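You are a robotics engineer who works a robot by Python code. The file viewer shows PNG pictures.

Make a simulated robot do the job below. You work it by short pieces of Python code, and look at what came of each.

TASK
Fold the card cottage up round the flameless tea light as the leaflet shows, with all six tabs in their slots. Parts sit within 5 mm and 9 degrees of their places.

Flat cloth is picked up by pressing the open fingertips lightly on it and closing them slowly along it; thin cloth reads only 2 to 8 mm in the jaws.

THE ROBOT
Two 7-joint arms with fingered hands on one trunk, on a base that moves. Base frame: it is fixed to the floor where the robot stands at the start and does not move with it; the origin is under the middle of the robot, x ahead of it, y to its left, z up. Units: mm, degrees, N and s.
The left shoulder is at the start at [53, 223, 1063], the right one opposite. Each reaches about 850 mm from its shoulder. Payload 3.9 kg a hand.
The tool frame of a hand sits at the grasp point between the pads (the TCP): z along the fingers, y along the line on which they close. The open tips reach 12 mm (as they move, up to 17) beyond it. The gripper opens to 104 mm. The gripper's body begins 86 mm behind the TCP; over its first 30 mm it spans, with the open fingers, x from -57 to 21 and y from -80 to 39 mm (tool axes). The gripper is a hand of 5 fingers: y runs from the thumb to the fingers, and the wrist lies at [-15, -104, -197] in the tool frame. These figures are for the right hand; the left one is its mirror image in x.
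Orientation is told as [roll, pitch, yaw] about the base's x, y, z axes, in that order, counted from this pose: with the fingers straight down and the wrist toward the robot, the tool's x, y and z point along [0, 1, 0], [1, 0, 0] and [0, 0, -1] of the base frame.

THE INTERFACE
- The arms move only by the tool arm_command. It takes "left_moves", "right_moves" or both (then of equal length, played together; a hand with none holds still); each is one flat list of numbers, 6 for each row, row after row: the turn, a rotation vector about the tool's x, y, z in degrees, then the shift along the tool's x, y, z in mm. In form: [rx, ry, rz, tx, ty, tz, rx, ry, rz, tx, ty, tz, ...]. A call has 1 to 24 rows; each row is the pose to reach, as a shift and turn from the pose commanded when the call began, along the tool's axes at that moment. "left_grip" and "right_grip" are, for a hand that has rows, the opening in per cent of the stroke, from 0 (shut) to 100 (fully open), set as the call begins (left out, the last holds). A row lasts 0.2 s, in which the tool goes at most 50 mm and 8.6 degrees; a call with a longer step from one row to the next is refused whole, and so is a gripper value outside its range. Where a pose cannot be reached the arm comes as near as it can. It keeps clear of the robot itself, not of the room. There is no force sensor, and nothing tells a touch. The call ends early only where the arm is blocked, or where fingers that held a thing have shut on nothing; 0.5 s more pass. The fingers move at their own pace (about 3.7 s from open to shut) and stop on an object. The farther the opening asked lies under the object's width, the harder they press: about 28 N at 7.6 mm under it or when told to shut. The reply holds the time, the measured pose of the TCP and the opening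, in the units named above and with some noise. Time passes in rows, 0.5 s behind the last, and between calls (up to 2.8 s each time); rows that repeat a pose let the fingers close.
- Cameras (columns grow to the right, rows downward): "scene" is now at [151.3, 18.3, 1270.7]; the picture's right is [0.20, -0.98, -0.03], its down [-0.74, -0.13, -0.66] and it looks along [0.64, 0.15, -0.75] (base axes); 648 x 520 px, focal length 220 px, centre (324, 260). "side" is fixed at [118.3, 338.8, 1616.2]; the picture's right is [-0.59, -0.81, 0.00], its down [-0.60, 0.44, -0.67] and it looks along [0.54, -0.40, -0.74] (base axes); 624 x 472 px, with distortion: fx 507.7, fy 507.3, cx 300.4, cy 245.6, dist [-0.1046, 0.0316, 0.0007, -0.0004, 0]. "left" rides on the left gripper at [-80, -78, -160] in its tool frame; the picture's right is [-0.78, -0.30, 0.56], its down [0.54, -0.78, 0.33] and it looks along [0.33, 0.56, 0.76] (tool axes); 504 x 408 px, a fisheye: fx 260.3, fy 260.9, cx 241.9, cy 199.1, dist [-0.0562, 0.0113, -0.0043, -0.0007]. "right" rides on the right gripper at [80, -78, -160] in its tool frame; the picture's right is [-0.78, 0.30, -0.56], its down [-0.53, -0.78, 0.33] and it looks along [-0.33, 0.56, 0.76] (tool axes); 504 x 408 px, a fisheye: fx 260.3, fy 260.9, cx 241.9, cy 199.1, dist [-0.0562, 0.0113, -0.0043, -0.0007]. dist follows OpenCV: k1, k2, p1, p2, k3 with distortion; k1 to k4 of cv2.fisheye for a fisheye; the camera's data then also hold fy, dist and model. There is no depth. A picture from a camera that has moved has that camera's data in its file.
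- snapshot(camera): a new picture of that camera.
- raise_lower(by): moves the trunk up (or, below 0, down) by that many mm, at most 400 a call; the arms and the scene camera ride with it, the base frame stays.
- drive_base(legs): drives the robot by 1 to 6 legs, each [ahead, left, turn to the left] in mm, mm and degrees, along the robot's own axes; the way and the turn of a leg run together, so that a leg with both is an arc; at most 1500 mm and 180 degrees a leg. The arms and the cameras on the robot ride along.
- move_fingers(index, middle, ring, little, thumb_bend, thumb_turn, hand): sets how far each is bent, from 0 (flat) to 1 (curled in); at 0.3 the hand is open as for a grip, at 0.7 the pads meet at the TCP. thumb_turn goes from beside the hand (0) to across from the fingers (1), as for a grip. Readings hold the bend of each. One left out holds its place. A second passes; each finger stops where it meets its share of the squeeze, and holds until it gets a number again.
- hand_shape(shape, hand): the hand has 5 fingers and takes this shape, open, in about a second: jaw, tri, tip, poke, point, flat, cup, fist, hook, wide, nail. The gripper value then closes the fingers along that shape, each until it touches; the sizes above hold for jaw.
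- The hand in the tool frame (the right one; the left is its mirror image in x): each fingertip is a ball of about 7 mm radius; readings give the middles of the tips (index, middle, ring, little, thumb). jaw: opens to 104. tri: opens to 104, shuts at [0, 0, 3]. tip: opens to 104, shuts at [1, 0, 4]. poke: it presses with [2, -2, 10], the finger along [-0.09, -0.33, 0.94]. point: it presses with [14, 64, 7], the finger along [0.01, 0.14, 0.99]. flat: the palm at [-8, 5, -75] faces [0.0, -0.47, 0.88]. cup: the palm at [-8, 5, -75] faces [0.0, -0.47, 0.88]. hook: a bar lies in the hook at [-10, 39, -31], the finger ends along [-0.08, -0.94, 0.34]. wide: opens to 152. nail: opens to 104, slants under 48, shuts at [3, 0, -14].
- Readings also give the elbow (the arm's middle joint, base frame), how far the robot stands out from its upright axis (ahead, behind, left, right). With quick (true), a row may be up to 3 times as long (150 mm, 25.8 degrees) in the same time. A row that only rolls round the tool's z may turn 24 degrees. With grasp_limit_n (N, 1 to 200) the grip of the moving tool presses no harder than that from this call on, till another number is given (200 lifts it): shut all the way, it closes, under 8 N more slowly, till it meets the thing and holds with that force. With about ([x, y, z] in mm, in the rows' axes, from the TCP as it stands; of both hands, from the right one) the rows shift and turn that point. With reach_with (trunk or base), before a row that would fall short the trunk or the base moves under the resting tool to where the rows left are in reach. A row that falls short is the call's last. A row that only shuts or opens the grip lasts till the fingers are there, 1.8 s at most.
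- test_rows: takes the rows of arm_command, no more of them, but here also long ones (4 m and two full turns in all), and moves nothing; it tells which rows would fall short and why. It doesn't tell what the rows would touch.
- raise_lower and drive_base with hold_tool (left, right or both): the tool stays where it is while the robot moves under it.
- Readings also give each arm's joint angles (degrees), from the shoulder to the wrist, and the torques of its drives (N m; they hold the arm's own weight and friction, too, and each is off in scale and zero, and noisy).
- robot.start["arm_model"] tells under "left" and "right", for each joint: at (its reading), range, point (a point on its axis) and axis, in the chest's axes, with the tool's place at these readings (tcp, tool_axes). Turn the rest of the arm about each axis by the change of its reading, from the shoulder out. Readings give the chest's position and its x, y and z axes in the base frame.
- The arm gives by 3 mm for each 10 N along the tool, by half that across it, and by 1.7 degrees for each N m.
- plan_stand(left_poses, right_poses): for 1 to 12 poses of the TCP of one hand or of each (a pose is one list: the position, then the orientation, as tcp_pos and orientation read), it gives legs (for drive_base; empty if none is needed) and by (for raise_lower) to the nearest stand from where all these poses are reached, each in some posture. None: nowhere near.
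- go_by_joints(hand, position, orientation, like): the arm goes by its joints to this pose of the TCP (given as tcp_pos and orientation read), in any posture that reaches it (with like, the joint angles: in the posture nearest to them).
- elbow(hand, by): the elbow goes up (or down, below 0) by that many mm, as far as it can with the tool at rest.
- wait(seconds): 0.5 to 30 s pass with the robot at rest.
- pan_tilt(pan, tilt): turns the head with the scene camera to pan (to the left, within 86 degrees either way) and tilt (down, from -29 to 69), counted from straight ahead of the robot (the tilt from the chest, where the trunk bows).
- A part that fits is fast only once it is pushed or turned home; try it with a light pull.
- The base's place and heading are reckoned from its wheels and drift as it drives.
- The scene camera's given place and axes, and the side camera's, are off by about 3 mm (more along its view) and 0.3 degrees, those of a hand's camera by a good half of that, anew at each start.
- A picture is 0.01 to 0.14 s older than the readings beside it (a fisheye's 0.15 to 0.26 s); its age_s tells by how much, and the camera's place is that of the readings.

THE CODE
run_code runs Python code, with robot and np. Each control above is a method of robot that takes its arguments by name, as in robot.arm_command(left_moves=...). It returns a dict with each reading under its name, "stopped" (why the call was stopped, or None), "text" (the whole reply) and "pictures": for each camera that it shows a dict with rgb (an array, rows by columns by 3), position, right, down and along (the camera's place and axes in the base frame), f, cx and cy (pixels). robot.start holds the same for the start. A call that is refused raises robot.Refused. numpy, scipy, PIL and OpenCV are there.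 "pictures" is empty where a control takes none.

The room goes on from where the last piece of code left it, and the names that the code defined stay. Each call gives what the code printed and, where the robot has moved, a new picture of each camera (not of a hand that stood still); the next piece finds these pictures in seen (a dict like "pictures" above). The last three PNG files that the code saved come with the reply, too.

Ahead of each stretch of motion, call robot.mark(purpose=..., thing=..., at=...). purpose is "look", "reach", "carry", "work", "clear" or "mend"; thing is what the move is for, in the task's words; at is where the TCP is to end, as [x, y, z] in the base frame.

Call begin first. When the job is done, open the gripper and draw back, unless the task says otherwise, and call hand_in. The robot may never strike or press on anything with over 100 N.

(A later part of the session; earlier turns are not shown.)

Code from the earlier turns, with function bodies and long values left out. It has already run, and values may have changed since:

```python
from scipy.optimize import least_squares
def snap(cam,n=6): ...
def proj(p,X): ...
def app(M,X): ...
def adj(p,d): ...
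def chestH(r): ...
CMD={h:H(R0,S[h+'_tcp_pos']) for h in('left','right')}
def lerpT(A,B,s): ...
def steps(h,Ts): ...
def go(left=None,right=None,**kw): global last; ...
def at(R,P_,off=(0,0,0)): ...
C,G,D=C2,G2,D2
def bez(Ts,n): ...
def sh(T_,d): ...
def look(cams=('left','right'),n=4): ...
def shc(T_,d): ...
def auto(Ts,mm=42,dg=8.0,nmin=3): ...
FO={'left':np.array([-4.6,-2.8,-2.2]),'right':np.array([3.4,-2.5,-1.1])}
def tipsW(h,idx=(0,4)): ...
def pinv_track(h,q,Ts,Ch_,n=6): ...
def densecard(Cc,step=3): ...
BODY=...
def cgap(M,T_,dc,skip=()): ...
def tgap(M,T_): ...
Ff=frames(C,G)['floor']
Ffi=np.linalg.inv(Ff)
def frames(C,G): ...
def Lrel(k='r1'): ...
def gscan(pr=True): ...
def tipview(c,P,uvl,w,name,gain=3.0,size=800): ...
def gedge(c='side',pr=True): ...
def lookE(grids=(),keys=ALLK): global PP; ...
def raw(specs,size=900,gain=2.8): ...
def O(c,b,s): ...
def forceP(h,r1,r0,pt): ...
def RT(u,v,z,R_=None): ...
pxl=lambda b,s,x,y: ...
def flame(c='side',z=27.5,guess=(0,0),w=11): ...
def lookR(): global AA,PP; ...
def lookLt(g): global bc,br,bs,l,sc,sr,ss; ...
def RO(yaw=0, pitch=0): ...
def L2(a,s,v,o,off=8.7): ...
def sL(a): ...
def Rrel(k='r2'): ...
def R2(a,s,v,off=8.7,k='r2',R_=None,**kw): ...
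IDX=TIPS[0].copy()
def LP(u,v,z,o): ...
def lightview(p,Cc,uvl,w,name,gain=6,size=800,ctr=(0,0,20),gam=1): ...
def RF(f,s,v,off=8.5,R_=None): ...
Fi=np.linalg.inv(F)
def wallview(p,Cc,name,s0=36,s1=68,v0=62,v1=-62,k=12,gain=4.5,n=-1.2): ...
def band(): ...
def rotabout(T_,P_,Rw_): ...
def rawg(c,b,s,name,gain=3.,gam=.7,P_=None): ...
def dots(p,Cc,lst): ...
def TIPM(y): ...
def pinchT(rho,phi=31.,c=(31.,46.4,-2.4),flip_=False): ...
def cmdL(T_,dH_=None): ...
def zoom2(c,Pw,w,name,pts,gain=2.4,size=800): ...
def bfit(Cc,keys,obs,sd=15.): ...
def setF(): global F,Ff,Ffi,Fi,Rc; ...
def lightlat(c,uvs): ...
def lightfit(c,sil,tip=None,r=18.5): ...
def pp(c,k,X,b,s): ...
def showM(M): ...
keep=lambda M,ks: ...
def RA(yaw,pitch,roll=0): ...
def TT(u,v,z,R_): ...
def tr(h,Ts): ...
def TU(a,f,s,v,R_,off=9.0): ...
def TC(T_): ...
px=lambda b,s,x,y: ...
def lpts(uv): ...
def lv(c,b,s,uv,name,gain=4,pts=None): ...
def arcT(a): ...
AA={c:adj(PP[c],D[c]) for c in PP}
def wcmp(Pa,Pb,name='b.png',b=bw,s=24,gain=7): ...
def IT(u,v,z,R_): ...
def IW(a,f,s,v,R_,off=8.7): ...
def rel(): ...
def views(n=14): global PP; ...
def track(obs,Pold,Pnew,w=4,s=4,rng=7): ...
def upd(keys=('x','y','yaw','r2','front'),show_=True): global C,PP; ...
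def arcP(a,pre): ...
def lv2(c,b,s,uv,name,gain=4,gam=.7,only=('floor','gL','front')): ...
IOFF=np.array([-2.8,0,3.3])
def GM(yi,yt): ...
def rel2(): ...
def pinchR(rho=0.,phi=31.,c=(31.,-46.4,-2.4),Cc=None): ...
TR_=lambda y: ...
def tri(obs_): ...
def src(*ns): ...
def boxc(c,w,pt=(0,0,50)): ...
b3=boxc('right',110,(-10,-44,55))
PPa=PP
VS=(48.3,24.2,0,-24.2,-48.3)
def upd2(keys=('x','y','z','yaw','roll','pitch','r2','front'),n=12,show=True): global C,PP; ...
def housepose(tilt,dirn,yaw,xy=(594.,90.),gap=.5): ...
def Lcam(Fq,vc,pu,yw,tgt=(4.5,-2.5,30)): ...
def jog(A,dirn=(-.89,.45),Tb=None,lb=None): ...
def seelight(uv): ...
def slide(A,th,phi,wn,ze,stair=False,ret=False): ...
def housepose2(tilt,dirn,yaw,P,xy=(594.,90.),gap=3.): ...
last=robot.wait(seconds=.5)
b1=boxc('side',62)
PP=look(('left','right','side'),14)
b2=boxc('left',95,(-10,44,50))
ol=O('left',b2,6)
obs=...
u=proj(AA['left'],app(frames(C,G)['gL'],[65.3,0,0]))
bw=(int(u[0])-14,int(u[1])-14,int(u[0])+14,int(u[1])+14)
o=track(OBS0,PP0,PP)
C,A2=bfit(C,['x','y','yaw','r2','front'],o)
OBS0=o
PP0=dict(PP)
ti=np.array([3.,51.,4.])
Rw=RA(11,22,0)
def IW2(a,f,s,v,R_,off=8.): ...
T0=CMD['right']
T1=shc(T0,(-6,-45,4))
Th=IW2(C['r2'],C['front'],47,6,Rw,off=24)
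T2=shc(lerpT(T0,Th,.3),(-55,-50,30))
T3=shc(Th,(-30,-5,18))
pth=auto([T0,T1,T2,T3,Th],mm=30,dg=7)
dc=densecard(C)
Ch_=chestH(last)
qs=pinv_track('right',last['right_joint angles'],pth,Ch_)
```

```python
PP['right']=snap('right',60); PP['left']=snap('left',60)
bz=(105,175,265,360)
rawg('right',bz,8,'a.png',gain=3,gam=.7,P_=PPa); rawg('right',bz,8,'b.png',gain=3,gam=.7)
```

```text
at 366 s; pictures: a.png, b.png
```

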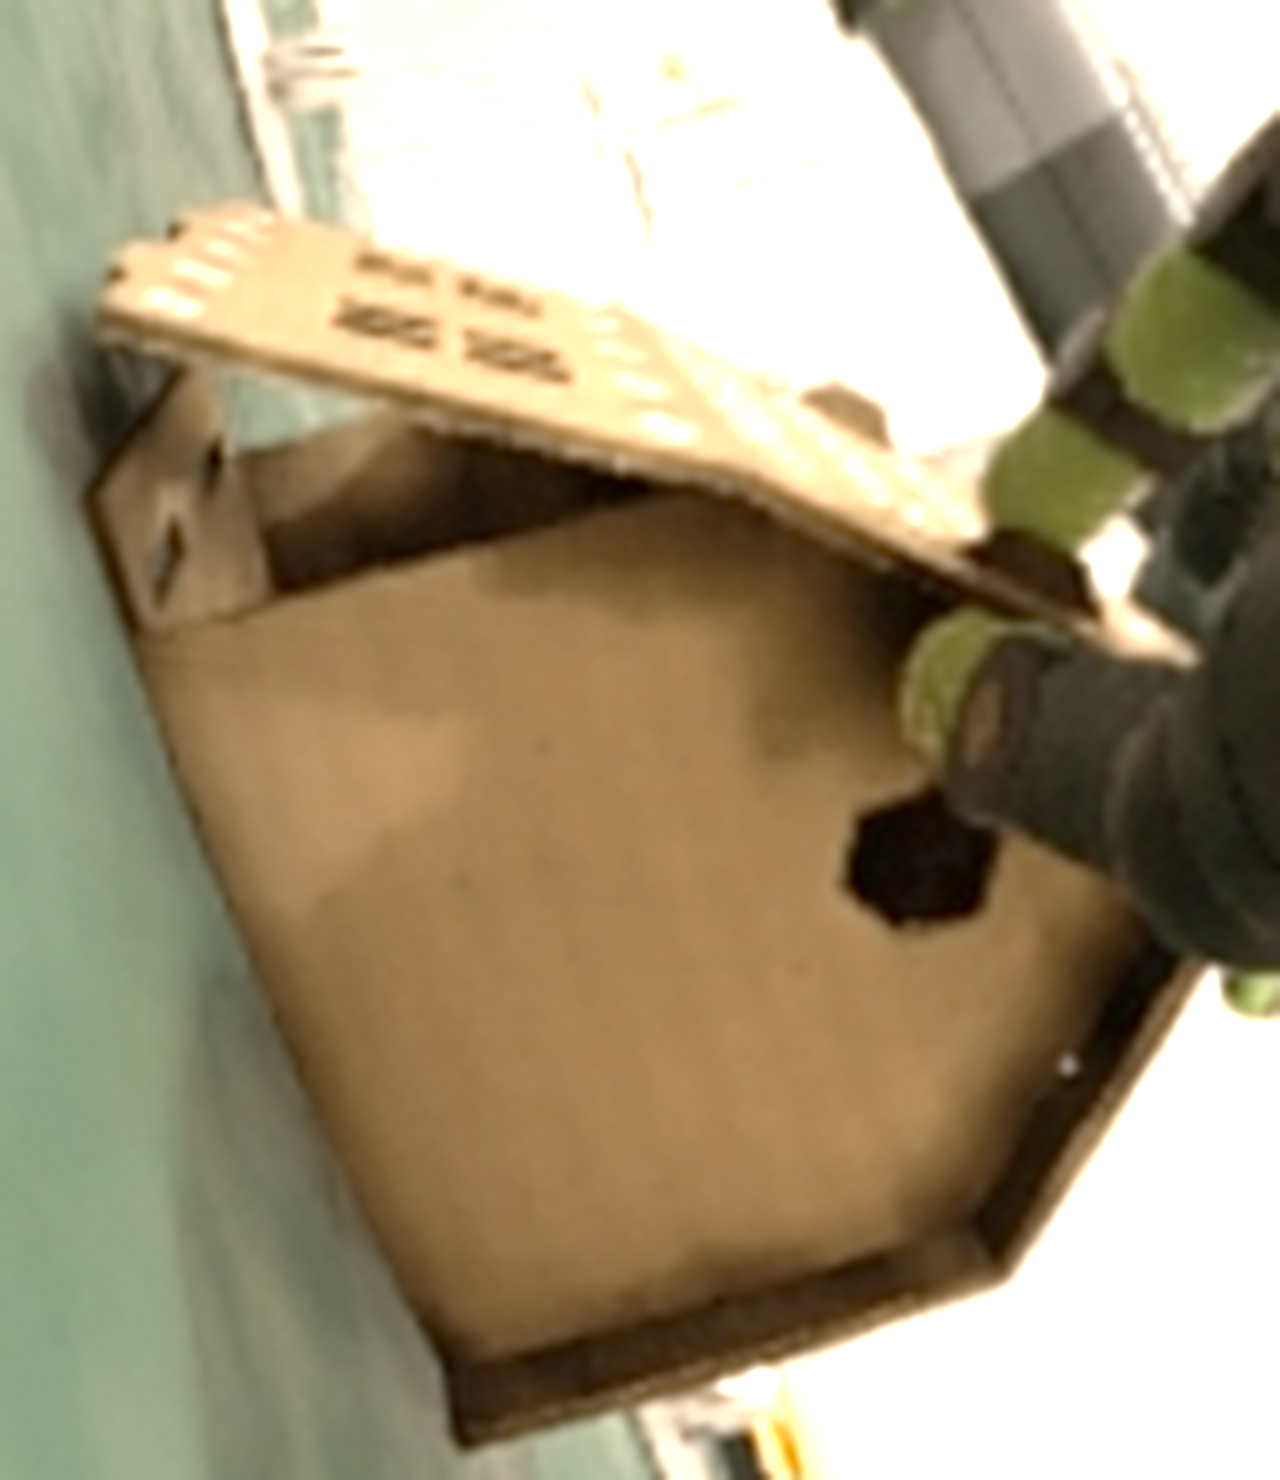

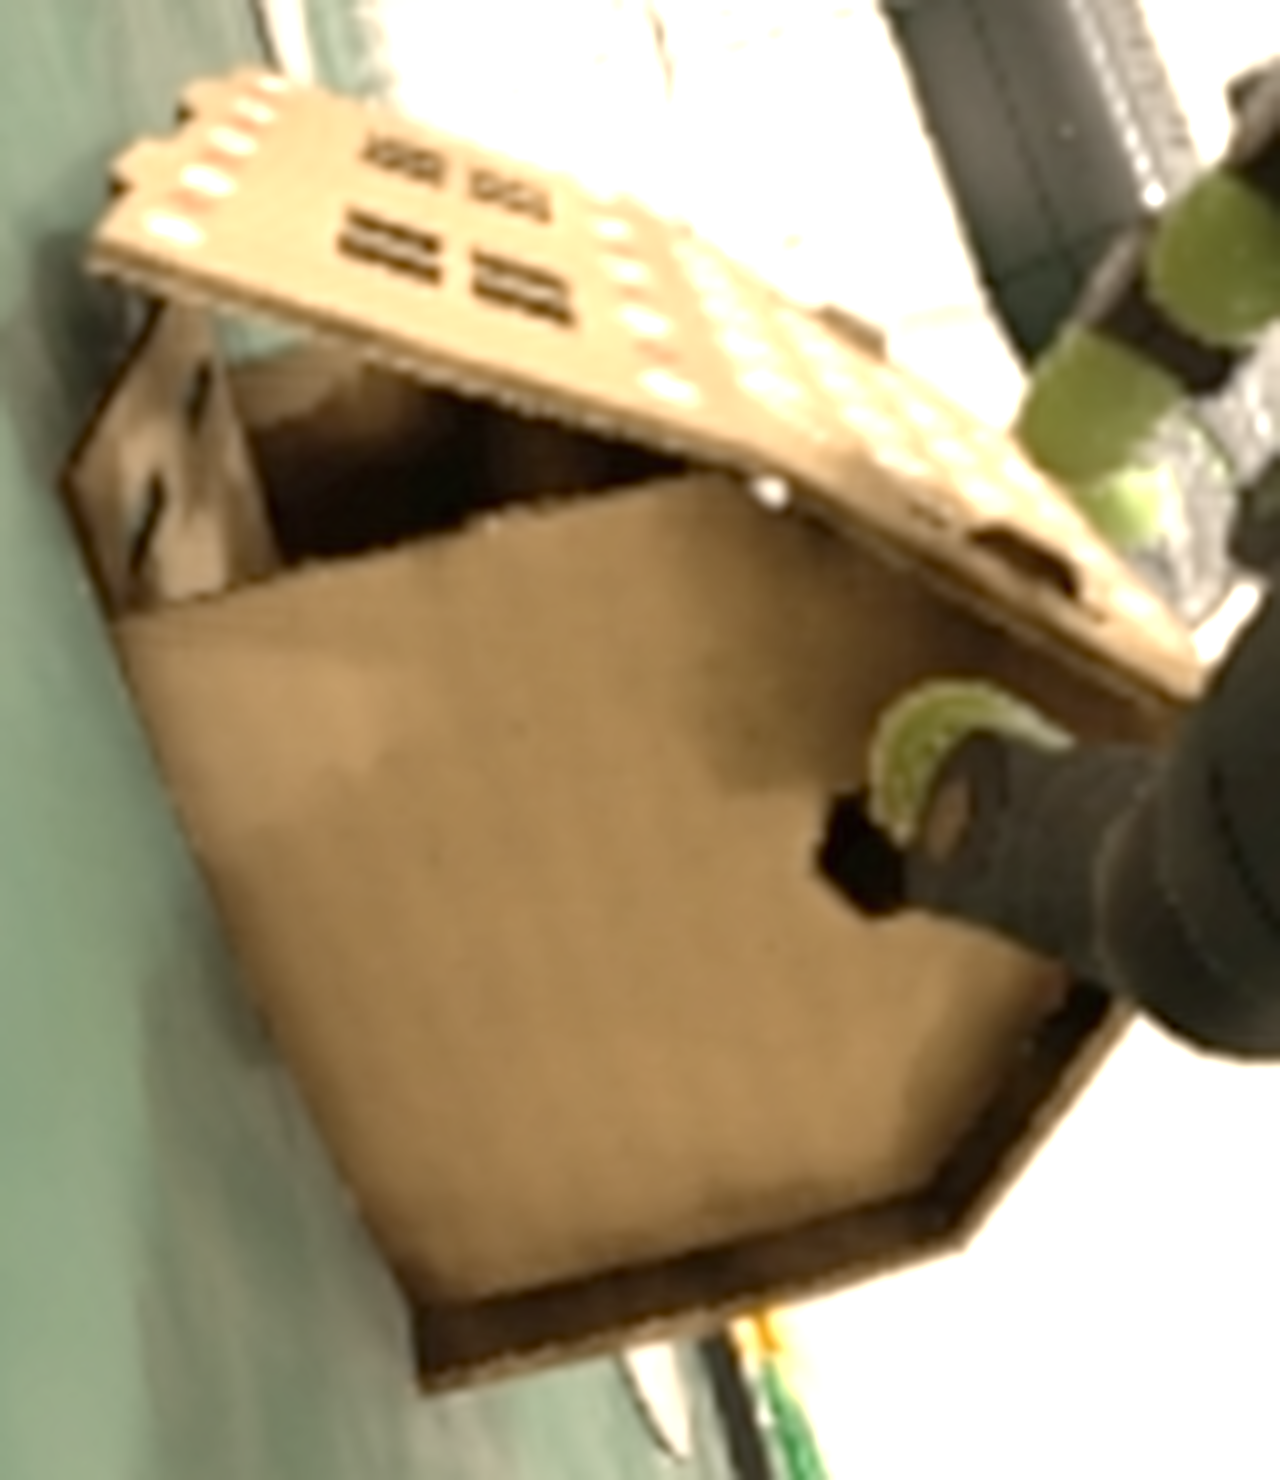

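```python
PT=[('gR',None,(543,746),(515,728)),('gR',None,(461,881),(431,856)),('gR',None,(802,966),(767,947)),('gR',(57.5,0,-1.2),(840,873),(814,862)),
('floor',(-56.5,-44.2,1.2),(100,494),(74,476)),('gR',(0,-42.6,-1.2),(143,635),(118,619)),('back',(0,-57.5,-1.2),(461,1452),(421,1399)),('back',(60.5,-57.5,-1.2),(1012,1277),(969,1245)),
('floor',(-44,-23.6,1.2),(165,560),(144,524)),('floor',(-44,23.6,1.2),(212,465),(199,398)),
('front',(52.8,-48.3,-1.2),(172,301),(172,228)),('front',(52.8,-24.2,-1.2),(200,273),(206,180)),('front',(52.8,0,-1.2),(222,251),(231,141)),('front',(6.7,-48.3,-1.2),(667,428),(668,386)),('front',(6.7,-24.2,-1.2),(642,385),(646,322)),('front',(6.7,0,-1.2),(622,350),(628,272)),
('front',(58.6,-57.5,-1.2),(101,306),(94,240)),('front',(27.5,-25.2,-1.2),(455,343),(457,268)),('front',(27.5,25.2,-1.2),(448,284),(456,178))]
Ca=dict(C,x=593.8,y=91.,yaw=1.2,r2=90.6,front=15.); Cn=dict(C,x=596.,y=92.,yaw=3.,r2=87.8,front=15.)
cams=[adj(PPa['right'],D['right']),adj(PP['right'],D['right'])]
topx=lambda p:np.array([bz[0]+(p[0]+.5)/8-.5,bz[1]+(p[1]+.5)/8-.5])
X0=np.array([p[1] if p[1] else (35,0,-1.2) for p in PT],float); SX=np.array([(.6,.6,.5) if p[1] else (50,50,.3) for p in PT])
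ks=['x','y','z','yaw','roll','pitch','r2']
def ff(x,sep=False):
    out=[]; X=x[16:].reshape(-1,3)
    for j,C0 in enumerate((Ca,Cn)):
        Cq=dict(C0,**dict(zip(ks,x[7*j:7*j+7])),front=x[14]+j*x[15]); Fr=frames(Cq,G)
        out+=[(proj(cams[j],app(Fr[p[0]],X[i]))-topx(p[2+j]))/.3 for i,p in enumerate(PT)]
    return np.concatenate(out+[((X-X0)/SX).ravel(),[x[15]/SF],(x[:6]-[Ca[k] for k in ks[:6]])/[2,2,2,1,.4,.4],(x[7:13]-[Cn[k] for k in ks[:6]])/[2,2,2,1,.4,.4]])
for SF in (.01,5):
    s=least_squares(ff,np.r_[[Ca[k] for k in ks],[Cn[k] for k in ks],15,0,X0.ravel()]); cov=np.linalg.inv(s.jac.T@s.jac)
    print(s.x[:16].round(2),'lift',round(s.x[6]-s.x[13],2),'+-',np.sqrt(cov[6,6]+cov[13,13]-2*cov[6,13]).round(2),'rms',(s.fun[:4*len(PT)].std()*.3).round(2))
```

```text
[599.03  87.77 782.86   1.5   -0.08  -0.08  90.89 600.74  88.07 784.06   2.8    0.17  -0.06  87.68  14.96   0.  ] lift 3.21 +- 0.12 rms 0.15
[599.02  87.79 782.9    1.51  -0.06  -0.1   90.99 600.76  88.08 784.03   2.77   0.16  -0.06  87.58  14.71   0.51] lift 3.42 +- 0.23 rms 0.15
at 366 s; pictures: none, as the robot has not moved
```

```python
C.update(r2=87.7,front=15.0)
Fr=frames(C,G); 
C,A2=bfit(C,['x','y','z','yaw'],OBS0); Fr=frames(C,G)
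OBS0=[o for o in OBS0 if np.linalg.norm(proj(A2[o[0]],app(Fr[o[1]],o[2]))-o[3])<2]
C,A2=bfit(C,['x','y','z','yaw'],OBS0); setF(); AA.update(A2); Lrel()
nL=app(np.linalg.inv(frames(C,G)['r1']),tipsW('left',(0,)))[0]
TL2=sh(CMD['left'],frames(C,G)['r1'][:3,2]*(-nL[2]-9.0))
Th=IW2(C['r2'],C['front'],47,7,Rw,off=22)
T0=CMD['right']; T1=shc(T0,(-8,-42,5)); T2=shc(lerpT(T0,Th,.3),(-48,-45,24)); T3=shc(Th,(-22,-5,14))
pth=auto([T0,T1,T2,T3,Th],mm=30,dg=7); print(len(pth),nL,min(cgap(TR_(min(51,19+2.5*i)),shc(T_,IOFF),dc) for i,T_ in enumerate(pth)))
robot.mark(purpose='reach',thing='front wall of the card cottage',at=Th[:3,3].round().tolist())
go(left=bez([CMD['left'],TL2],len(pth)),right=pth,right_grip=85)
r_0=dict(last); l_0=dict(last)
PP=look(('left','right','side'),14)
for c in ('right',): AA[c]=adj(PP[c],D[c])
b3=boxc('right',100,(-40,-10,45)); print(b3,last['right_elbow'])
rawg('side',b1,8,'a.png',gain=1.7,gam=.8); rawg('left',b2,6,'b.png',gain=2.8,gam=.7); rawg('right',b3,6,'c.png',gain=3,gam=.7)
```

```text
{'x': 596.6, 'y': 91.9, 'z': 783.9, 'yaw': 2.8} [ 0.2  0.2  0.  -0.1 -0.2 -0.1 -0.1 -0.   0.  -0.  -0.   0.2 -0.  -0.  -0.3 -0.1  0.  -0.2 -0.2 -0.3  1.3 -2.7  1.2 -0.4  0.2 -0.7 -3.6  5.5  0.4 -2.   0.1
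  0.4  0.   0.5  0.1  0.5  0.7 -0.9 -0.5 -1.4 -0.2  1. ]
{'x': 596.7, 'y': 91.9, 'z': 783.7, 'yaw': 3.0} [ 0.3  0.2  0.1 -0.1 -0.2 -0.1 -0.1 -0.  -0.  -0.1  0.1  0.2  0.  -0.  -0.3 -0.1  0.  -0.2 -0.2 -0.4 -0.   0.1 -0.2 -0.1  0.2 -0.3  0.1  0.4  0.   0.4  0.1
  0.5  0.8 -0.7 -0.5 -1.4 -0.3  1. ]
L tips in r1 [[30.4, 8.5, -18.6], [7.7, -2.3, -21.2], [-12.1, 9.5, -30.1], [65.1, 50.2, -19.4]]
16 [ 30.45   8.55 -18.61] (3.5, 'idx0', 'gR')
t 369.9 stopped None
left tcp [602.1, 190.2, 822.1] [-30.2, -11.2, -75.3] err [-2.18 -0.12  1.89 -0.24  0.14  0.14] open 0.2
   q [63.4, 58.3, -56.2, 85.0, 127.0, -79.0, -44.6] tau [15.02, 6.35, 6.63, 2.29, 1.14, 0.05, -0.09]
   bend [0.0, 0.0, 0.0, 0.0, 0.7, 0.0] tips [[-10.9, 95.7, -25.4], [10.8, 106.8, -18.6], [33.1, 97.9, -24.4], [54.6, 74.8, -36.5], [-40.8, 55.9, -46.8]]
right tcp [521.4, 43.4, 818.6] [-68.1, -0.5, 103.6] err [ 2.01 -0.87 -0.4   0.51  0.02 -0.32] open 87.6
   q [97.0, 21.4, -125.9, 132.3, -24.2, -54.0, 32.7] tau [10.44, -0.1, 5.11, 1.87, -0.84, -0.27, 0.1]
   bend [0.35, 0.93, 0.95, 0.96, 0.37, 0.98] tips [[-0.4, 51.4, 4.6], [-8.9, -4.2, -46.8], [-25.4, -6.8, -54.8], [-36.6, -8.8, -62.0], [-0.6, -52.1, 3.3]]
(142, 142, 342, 342) [451.1, -356.3, 1042.0]
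at 370 s; pictures: scene, right, left, side, a.png, b.png, c.png
```

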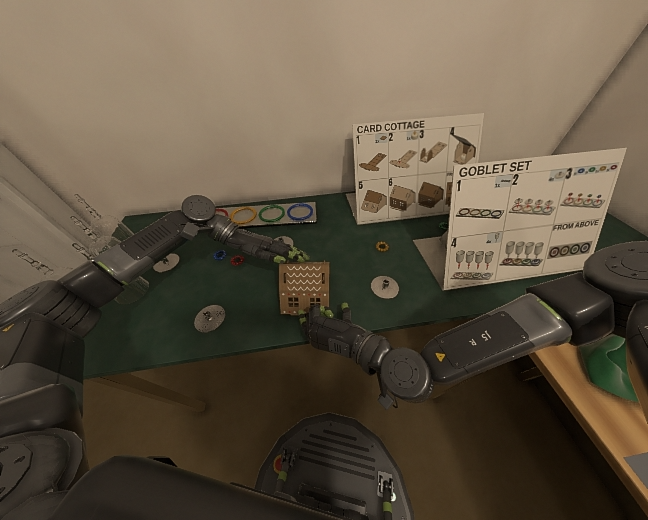

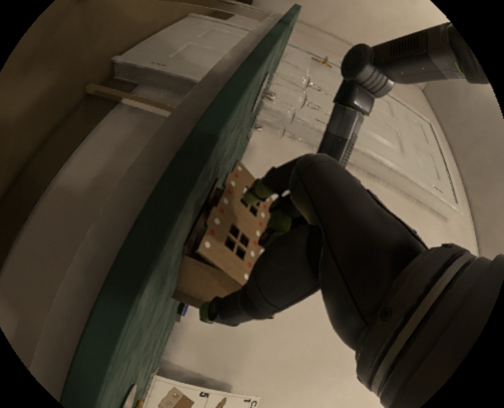

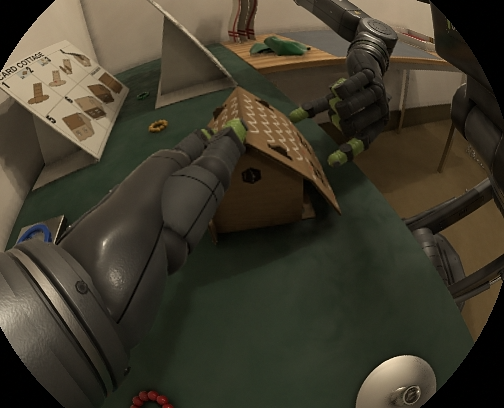

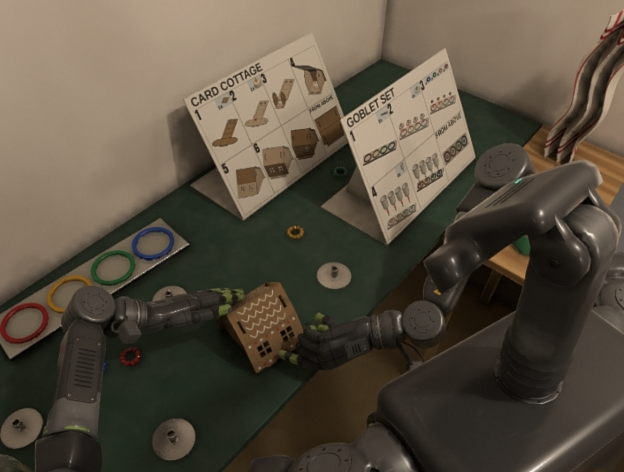

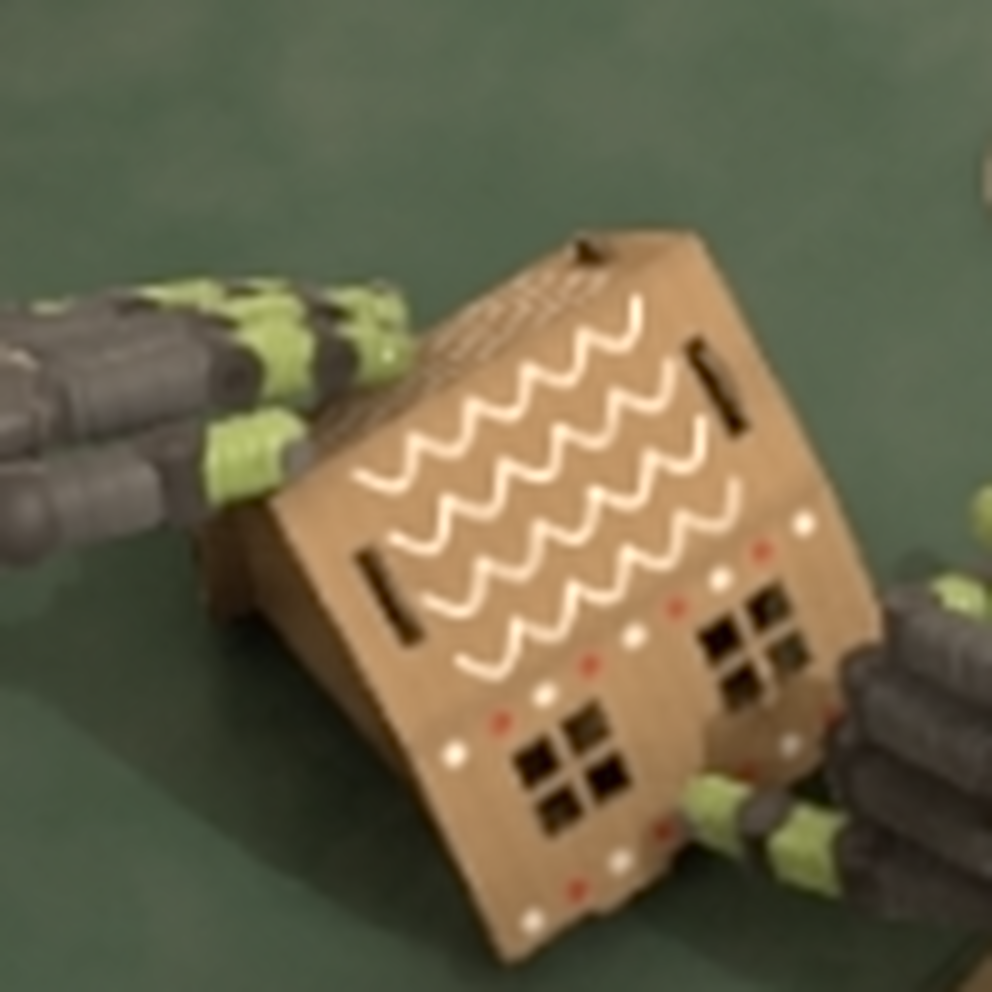

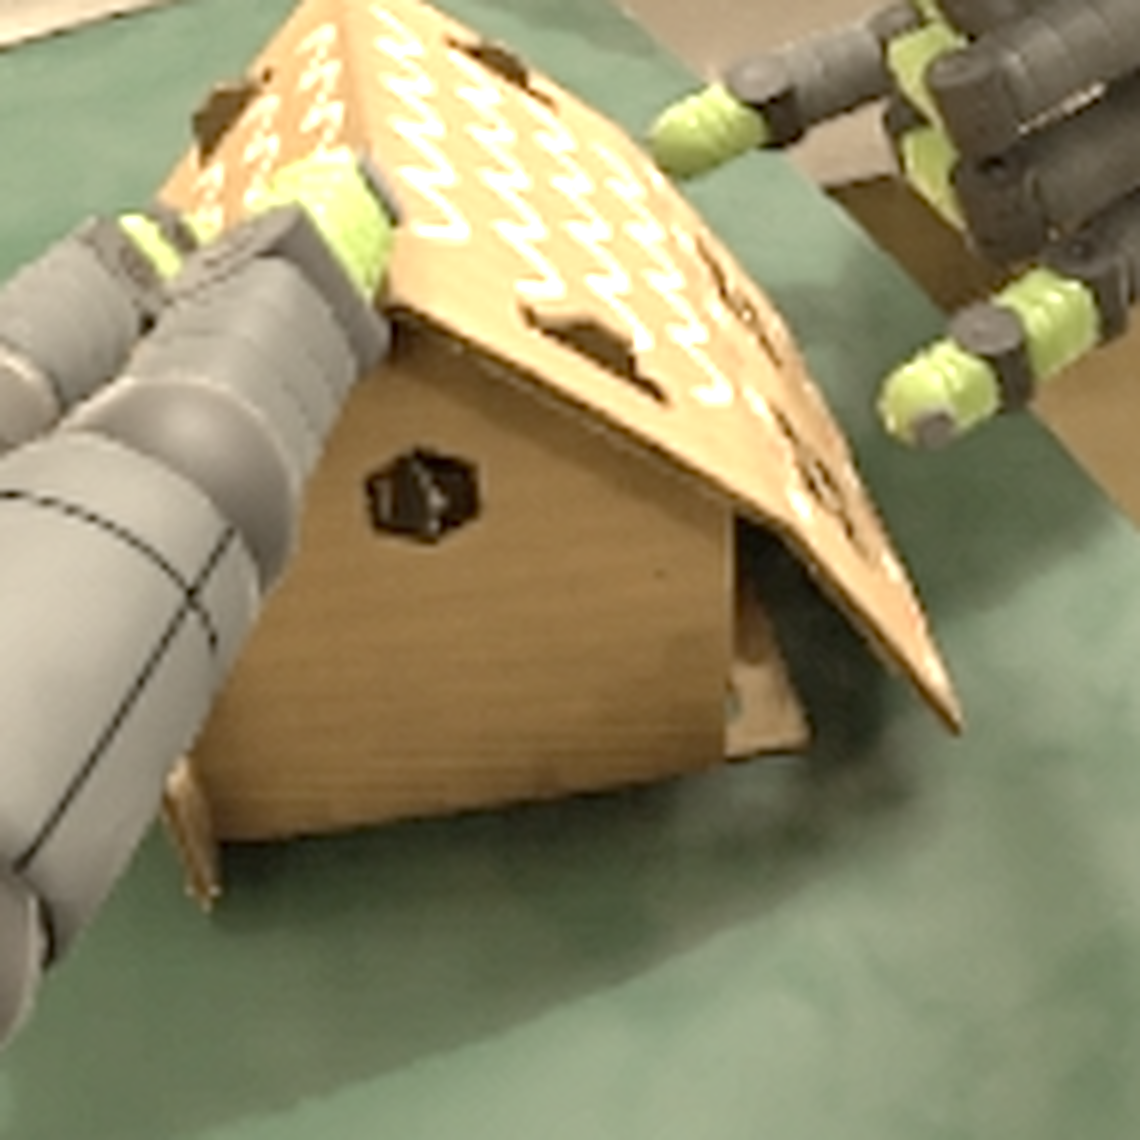

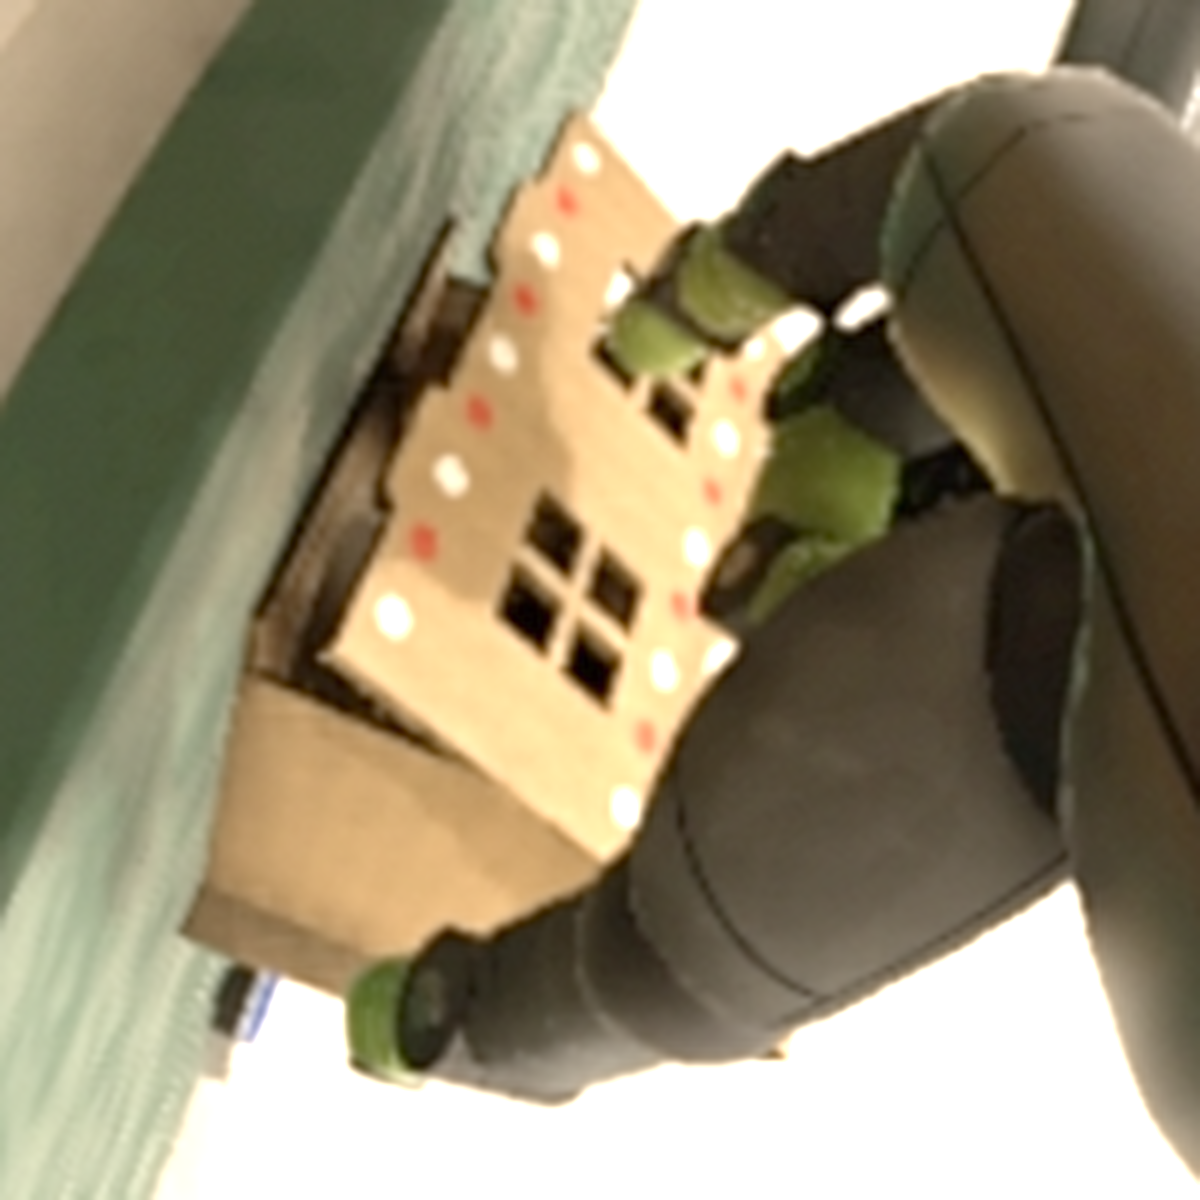

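```python
os_=O('side',b1,8); ol=O('left',b2,6); or_=O('right',b3,6)
obs=[os_('front',[6.7,v,-1.2],*p) for v,p in zip(VS,[(455,753),(545,694),(634,637),(721,579),(804,524)])]
obs+=[os_('front',[52.8,v,-1.2],*p) for v,p in zip(VS,[(532,920),(620,860)])]
obs+=[os_('r2',[0,57.5,-1.2],268,497),os_('r2',[0,-57.5,-1.2],697,234),os_('back',[0,57.5,0],215,625)]
obs+=[ol('gL',[66.3,0,-1.2],423,496),ol('front',[58.6,57.5,0],960,732),ol('floor',[-56.5,44.2,1.2],809,742),ol('back',[0,57.5,0],207,909),ol('r2',[62.3,57.5,0],790,532),ol('gL',[0,42.6,-1.2],722,760)]
obs+=[or_('front',[52.8,v,-1.2],*p) for v,p in zip(VS,[(586,158),(545,249),(502,354),(451,476),(393,616)])]
obs+=[or_('front',[6.7,v,-1.2],*p) for v,p in zip(VS[1:],[(725,438),(697,546),(664,670),(625,808)])]
obs+=[or_('floor',[-56.5,-44.2,0],256,620),or_('floor',[-56.5,44.2,0],451,220),or_('back',[0,-57.5,0],181,933)]
C,A2=bfit(C,['x','y','z','yaw','r2','front'],obs); setF(); AA.update(A2); OBS0=obs; PP0=dict(PP)
ti=np.array(last['right_fingertips'][0])+FO['right']
def rel3():
    Fr=frames(C,G); M=np.linalg.inv(Fr['front']); p=tipsW('right',(0,))[0]
    print('R idx on wall',app(M,p).round(1),'floor',app(Ffi,p).round(1),'cmd',app(Ffi@CMD['right'],ti).round(1),'| L',app(np.linalg.inv(Fr['r1']),tipsW('left',(0,1,4))).round(1).tolist())
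    print('tab tip',app(Ffi@Fr['front'],[61.5,0,1.2]).round(1),'F R',forceP('right',last,r_0,ti)[0],'L',forceP('left',last,l_0,IDX)[0])
rel3(); print(FO)
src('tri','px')
```

```text
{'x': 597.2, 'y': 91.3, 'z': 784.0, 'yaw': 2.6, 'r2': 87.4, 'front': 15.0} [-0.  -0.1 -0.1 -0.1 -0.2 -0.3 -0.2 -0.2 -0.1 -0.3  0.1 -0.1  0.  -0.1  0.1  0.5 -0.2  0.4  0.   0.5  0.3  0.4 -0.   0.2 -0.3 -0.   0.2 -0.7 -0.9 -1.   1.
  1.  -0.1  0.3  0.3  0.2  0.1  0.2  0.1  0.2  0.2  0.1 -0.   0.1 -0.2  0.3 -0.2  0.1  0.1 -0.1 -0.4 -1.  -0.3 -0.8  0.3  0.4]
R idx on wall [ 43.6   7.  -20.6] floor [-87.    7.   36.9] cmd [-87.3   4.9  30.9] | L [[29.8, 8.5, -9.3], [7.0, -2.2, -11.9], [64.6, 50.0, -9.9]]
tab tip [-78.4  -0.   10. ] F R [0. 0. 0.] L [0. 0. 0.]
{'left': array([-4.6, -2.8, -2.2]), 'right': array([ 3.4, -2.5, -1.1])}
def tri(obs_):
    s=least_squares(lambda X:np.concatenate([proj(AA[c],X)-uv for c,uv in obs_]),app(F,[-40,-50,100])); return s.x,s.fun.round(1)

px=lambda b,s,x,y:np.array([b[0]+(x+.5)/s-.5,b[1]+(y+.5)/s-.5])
at 370 s; pictures: none, as the robot has not moved
```

```python
X,e=tri([('left',px(b2,6,921,400)),('right',px(b3,6,640,336)),('side',px(b1,8,707,802))]); print(app(Ffi,X).round(1),e)
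pa=(app(Ffi,X)+app(Ffi,tipsW('right',(0,))[0]))/2; IO2=pa-app(Ffi@CMD['right'],ti); print(IO2)
Ff0=Ff.copy(); Rw=CMD['right'][:3,:3].copy()
def wallpt(a,f,s,v,off=8.):
    Fr=frames(dict(C,r2=a,front=f),G); return app(np.linalg.inv(Fr['floor'])@Fr['front'],[s,v,-off])
def IP(p): return at(Rw,app(Ff0,np.array(p)-IO2),ti)
pts=[wallpt(87.5,15,47,7,17),wallpt(87.5,15,50,7,11.5),wallpt(87.5,15,50.3,7,8)+[.5,0,0],wallpt(87.5,17,49.5,7)+[2.5,0,0],wallpt(87.5,22,48.3,7)+[3.5,0,0],wallpt(87.5,28,47,7)+[4,0,0],wallpt(87.5,34,45.7,7)+[4.3,0,0],wallpt(87.5,40,44.4,7)+[4.5,0,0],wallpt(87.5,44,43.5,7)+[4.5,0,0]]
Ts=[IP(p) for p in pts]; print(np.round(pts,1).tolist(),steps('right',Ts),tr('right',Ts)[:30])
if np.abs(IO2-[0,2,5]).max()<3:
    robot.mark(purpose='work',thing='front wall of the card cottage',at=Ts[-1][:3,3].round().tolist())
    go(right=Ts+[Ts[-1]])
    PP=look(('left','right','side'),14)
    rawg('side',b1,8,'a.png',gain=1.7,gam=.8); rawg('left',b2,6,'b.png',gain=2.8,gam=.7); rawg('right',b3,6,'c.png',gain=3,gam=.7)
    print('F R',forceP('right',last,r_0,ti)[0],'L',forceP('left',last,l_0,IDX)[0])
```

```text
[-85.9   4.2  36.3] [-0.9  0.7  0.7 -0.3  1.2 -0. ]
[0.88 0.72 5.68]
[[-85.7, 7.0, 31.9], [-82.7, 7.0, 26.4], [-79.4, 7.0, 24.3], [-75.6, 7.0, 23.8], [-70.6, 7.0, 22.2], [-65.4, 7.0, 20.7], [-60.3, 7.0, 19.8], [-55.4, 7.0, 19.3], [-52.3, 7.0, 19.4]] (9, np.float64(6.3), np.float64(0.0)) every row is in reach
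right fi
t 372.4 stopped None
left tcp [605.8, 189.0, 824.2] [-30.3, -11.7, -74.8] err [ 1.52 -1.32  3.99 -0.75  0.1   0.62] open 0.2
   q [63.3, 58.4, -56.0, 84.9, 127.3, -78.7, -44.5] tau [12.34, 5.78, 4.97, 2.88, 0.73, -0.59, -0.28]
   bend [0.0, 0.0, 0.0, 0.0, 0.32, 0.01] tips [[-11.3, 96.6, -25.5], [10.6, 106.9, -18.8], [33.1, 97.9, -24.4], [54.6, 74.8, -36.5], [-40.8, 55.9, -46.8]]
right tcp [552.9, 46.6, 801.9] [-67.9, 0.0, 104.2] err [-0.58 -0.6   0.09 -0.02  0.1   0.28] open 86.9
   q [95.6, 21.6, -124.8, 125.1, -25.7, -47.0, 34.4] tau [11.83, 0.85, 5.88, 0.43, -0.97, -1.0, 0.12]
   bend [0.35, 0.93, 0.95, 0.96, 0.37, 0.98] tips [[1.0, 51.7, 3.7], [-8.9, -4.2, -46.8], [-25.4, -6.8, -54.8], [-36.6, -8.8, -62.0], [-0.6, -52.1, 3.3]]
F R [-3.1  0.1 -0.9] L [2.6 0.8 2.6]
at 372 s; pictures: scene, right, side, a.png, b.png, c.png
```

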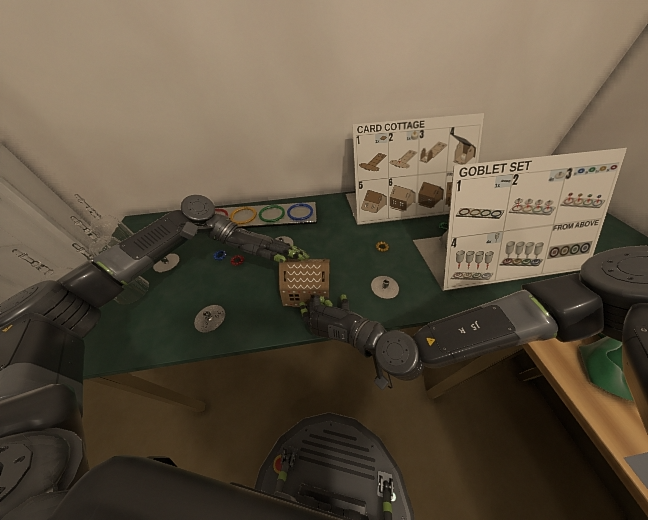

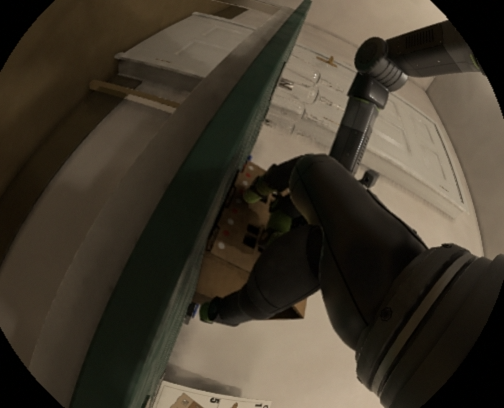

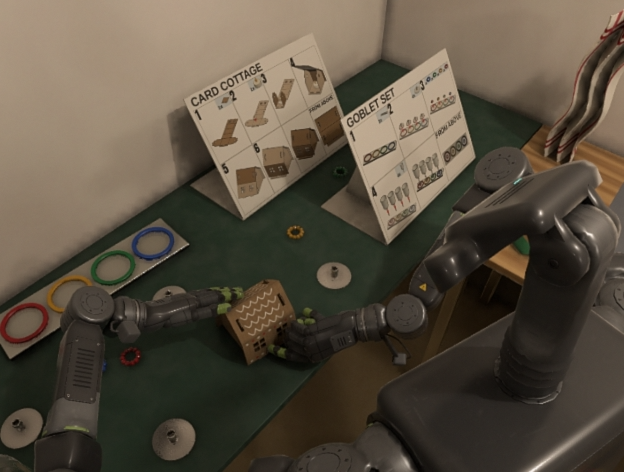

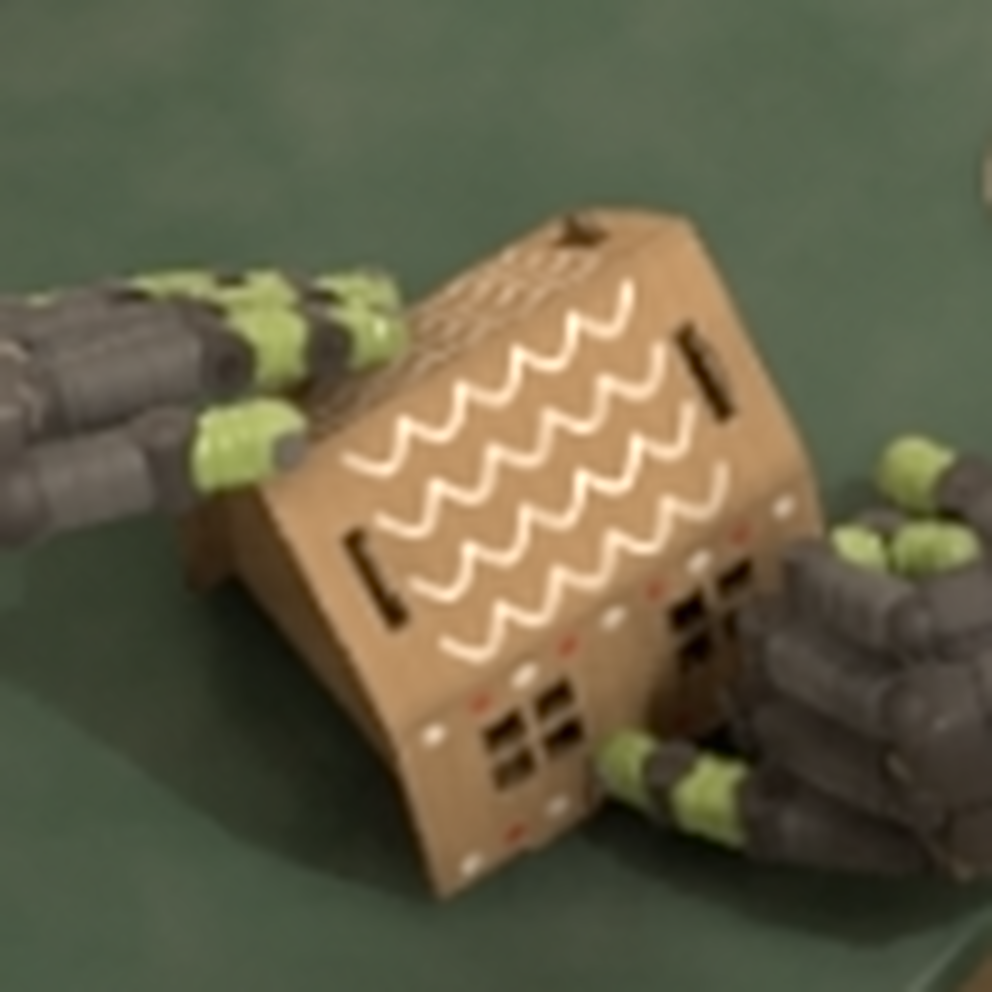

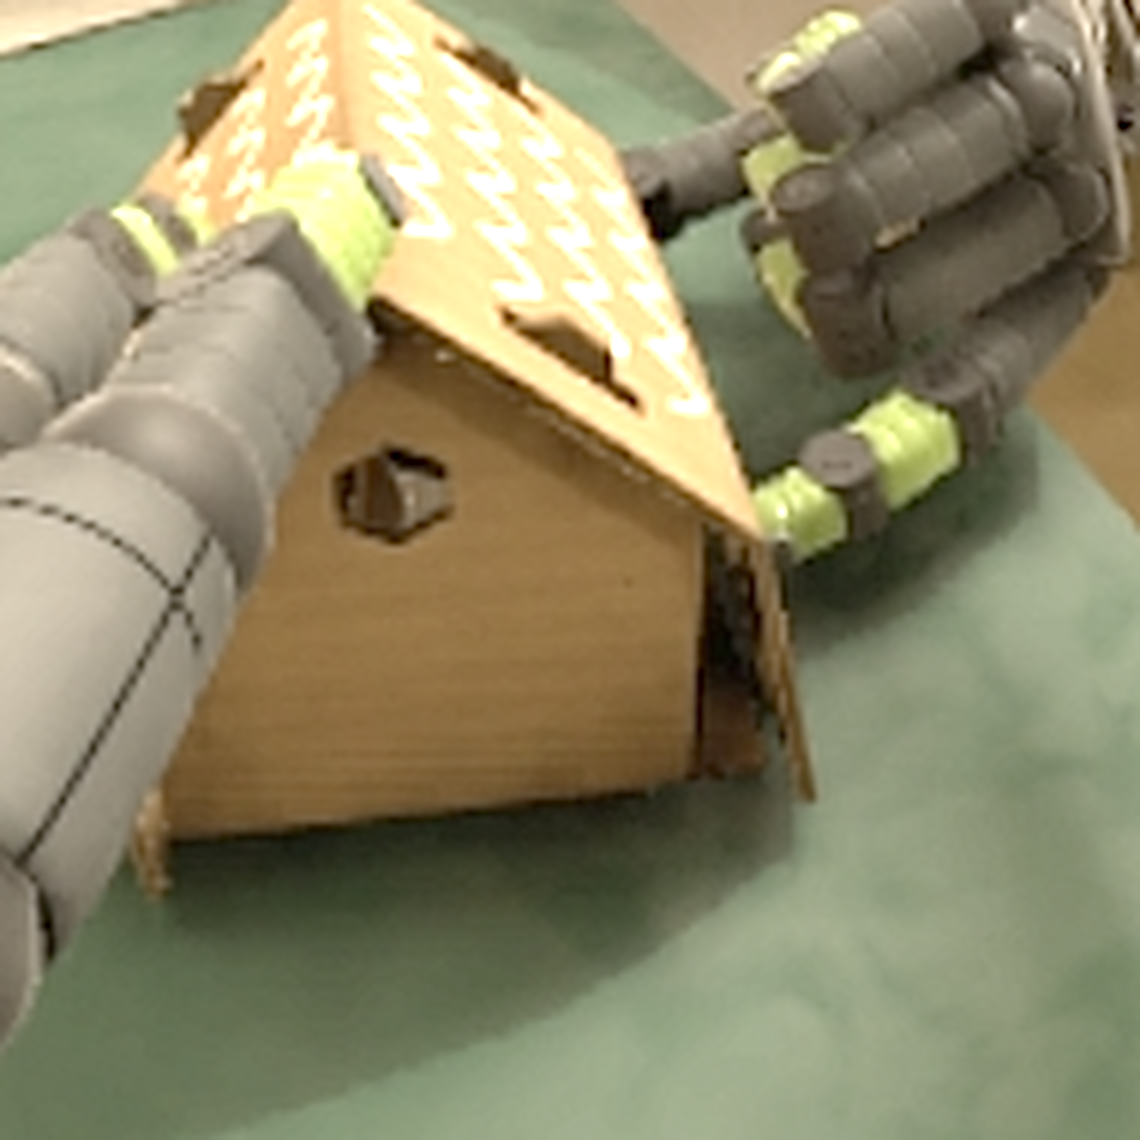

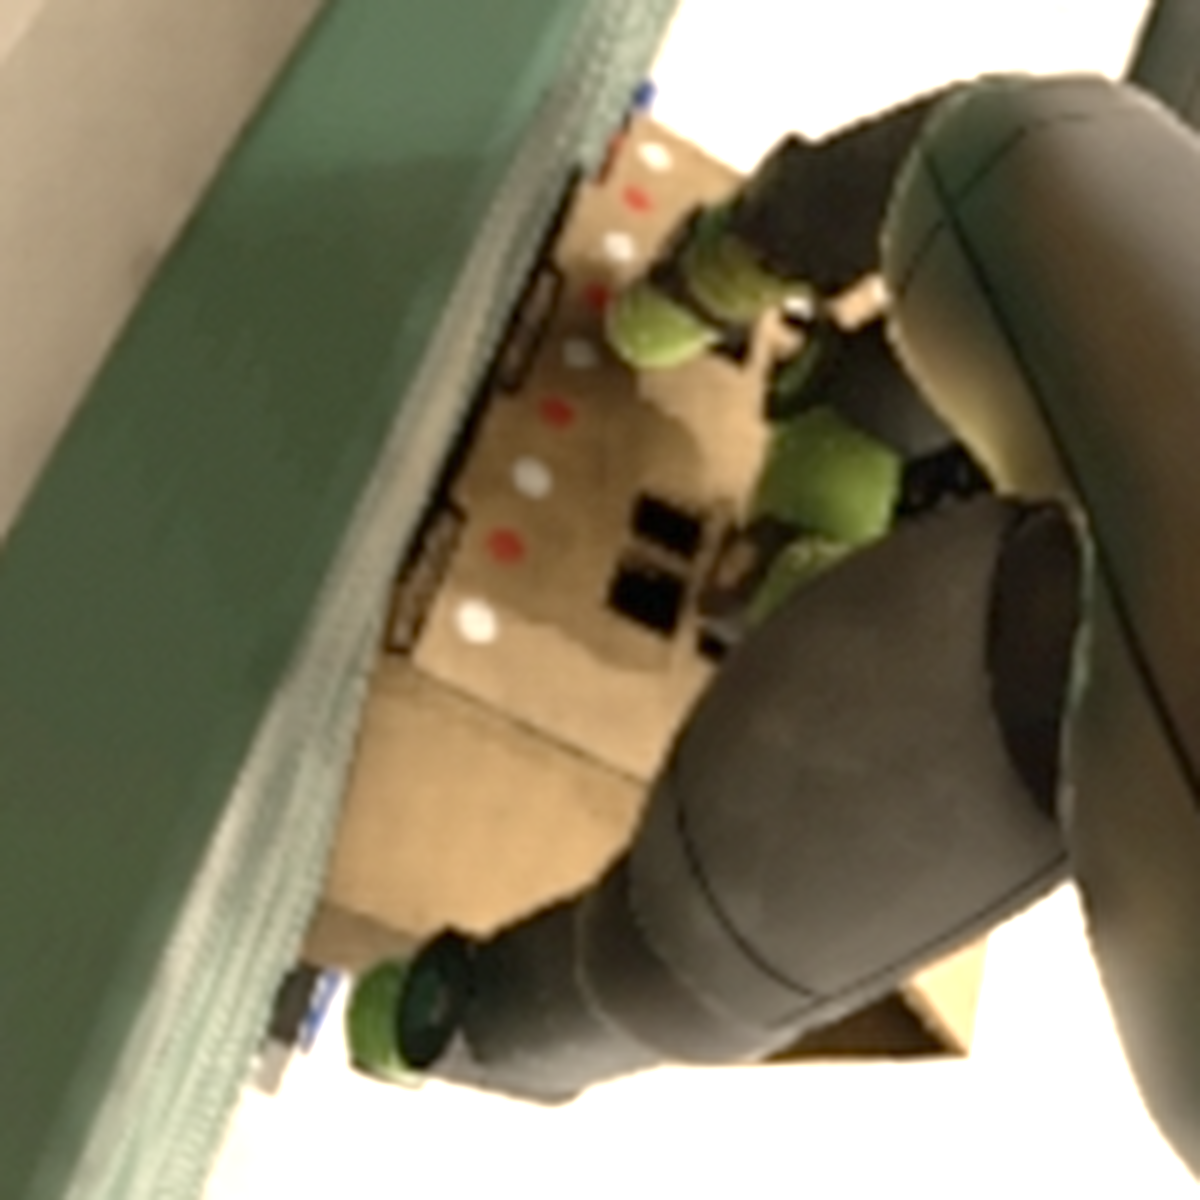

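```python
PP['right']=snap('right',60); PP['left']=snap('left',60)
obs=[os_('front',[6.7,v,-1.2],*p) for v,p in zip(VS,[(433,734),(524,675),(613,618),(699,562),(785,506)])]
obs+=[os_('front',[52.8,v,-1.2],*p) for v,p in zip(VS,[(470,863),(558,805)])]
obs+=[os_('r2',[0,57.5,-1.2],258,484),os_('r2',[0,-57.5,-1.2],689,221),os_('back',[0,57.5,0],195,596)]
obs+=[ol('gL',[66.3,0,-1.2],392,494),ol('front',[58.6,57.5,0],809,800),ol('floor',[-56.5,44.2,1.2],768,760),ol('back',[0,57.5,0],158,899),ol('r2',[62.3,57.5,0],757,538),ol('gL',[0,42.6,-1.2],688,774)]
obs+=[or_('front',[52.8,v,-1.2],*p) for v,p in zip(VS,[(654,155),(619,245),(580,352),(532,477),(476,622)])]
obs+=[or_('floor',[-56.5,-44.2,0],394,592),or_('floor',[-56.5,44.2,0],581,168),or_('back',[0,-57.5,0],301,960),or_('r2',[0,-57.5,-1.2],968,1054)]
C,A2=bfit(dict(C,front=35.),['x','y','z','yaw','pitch','r2','front'],obs); setF(); AA.update(A2); OBS0=obs; PP0=dict(PP); rel3()
rawg('right',(198,158,258,258),14,'a.png',gain=5,gam=.65); rawg('left',(285,175,325,235),20,'b.png',gain=4.5,gam=.65)
```

```text
{'x': 605.5, 'y': 92.0, 'z': 786.8, 'yaw': 2.5, 'pitch': -2.9, 'r2': 87.5, 'front': 33.2} [ 0.2 -0.2 -0.  -0.1 -0.1 -0.2 -0.1 -0.3 -0.3 -0.2  0.5  0.2  0.3  0.2  0.1  0.2 -0.3  0.2 -0.3 -0.1  0.5  0.   0.6 -0.  -0.3 -0.3  0.2 -0.6 -0.6 -0.1 -0.3
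  0.8  0.1  0.3  0.2  0.4 -0.1  0.4 -0.   0.4  0.2  0.3 -0.  -1.5 -0.8 -0.4  0.2 -0.6  0.4  0.6]
R idx on wall [46.8  9.2 -7.2] floor [-64.7   9.2  18.8] cmd [-60.8   5.9  14.1] | L [[30.3, 8.6, -6.4], [7.3, -1.2, -7.9], [64.8, 50.9, -7.9]]
tab tip [-60.3  -0.    2.5] F R [-3.1  0.1 -0.9] L [2.6 0.8 2.6]
at 372 s; pictures: a.png, b.png
```

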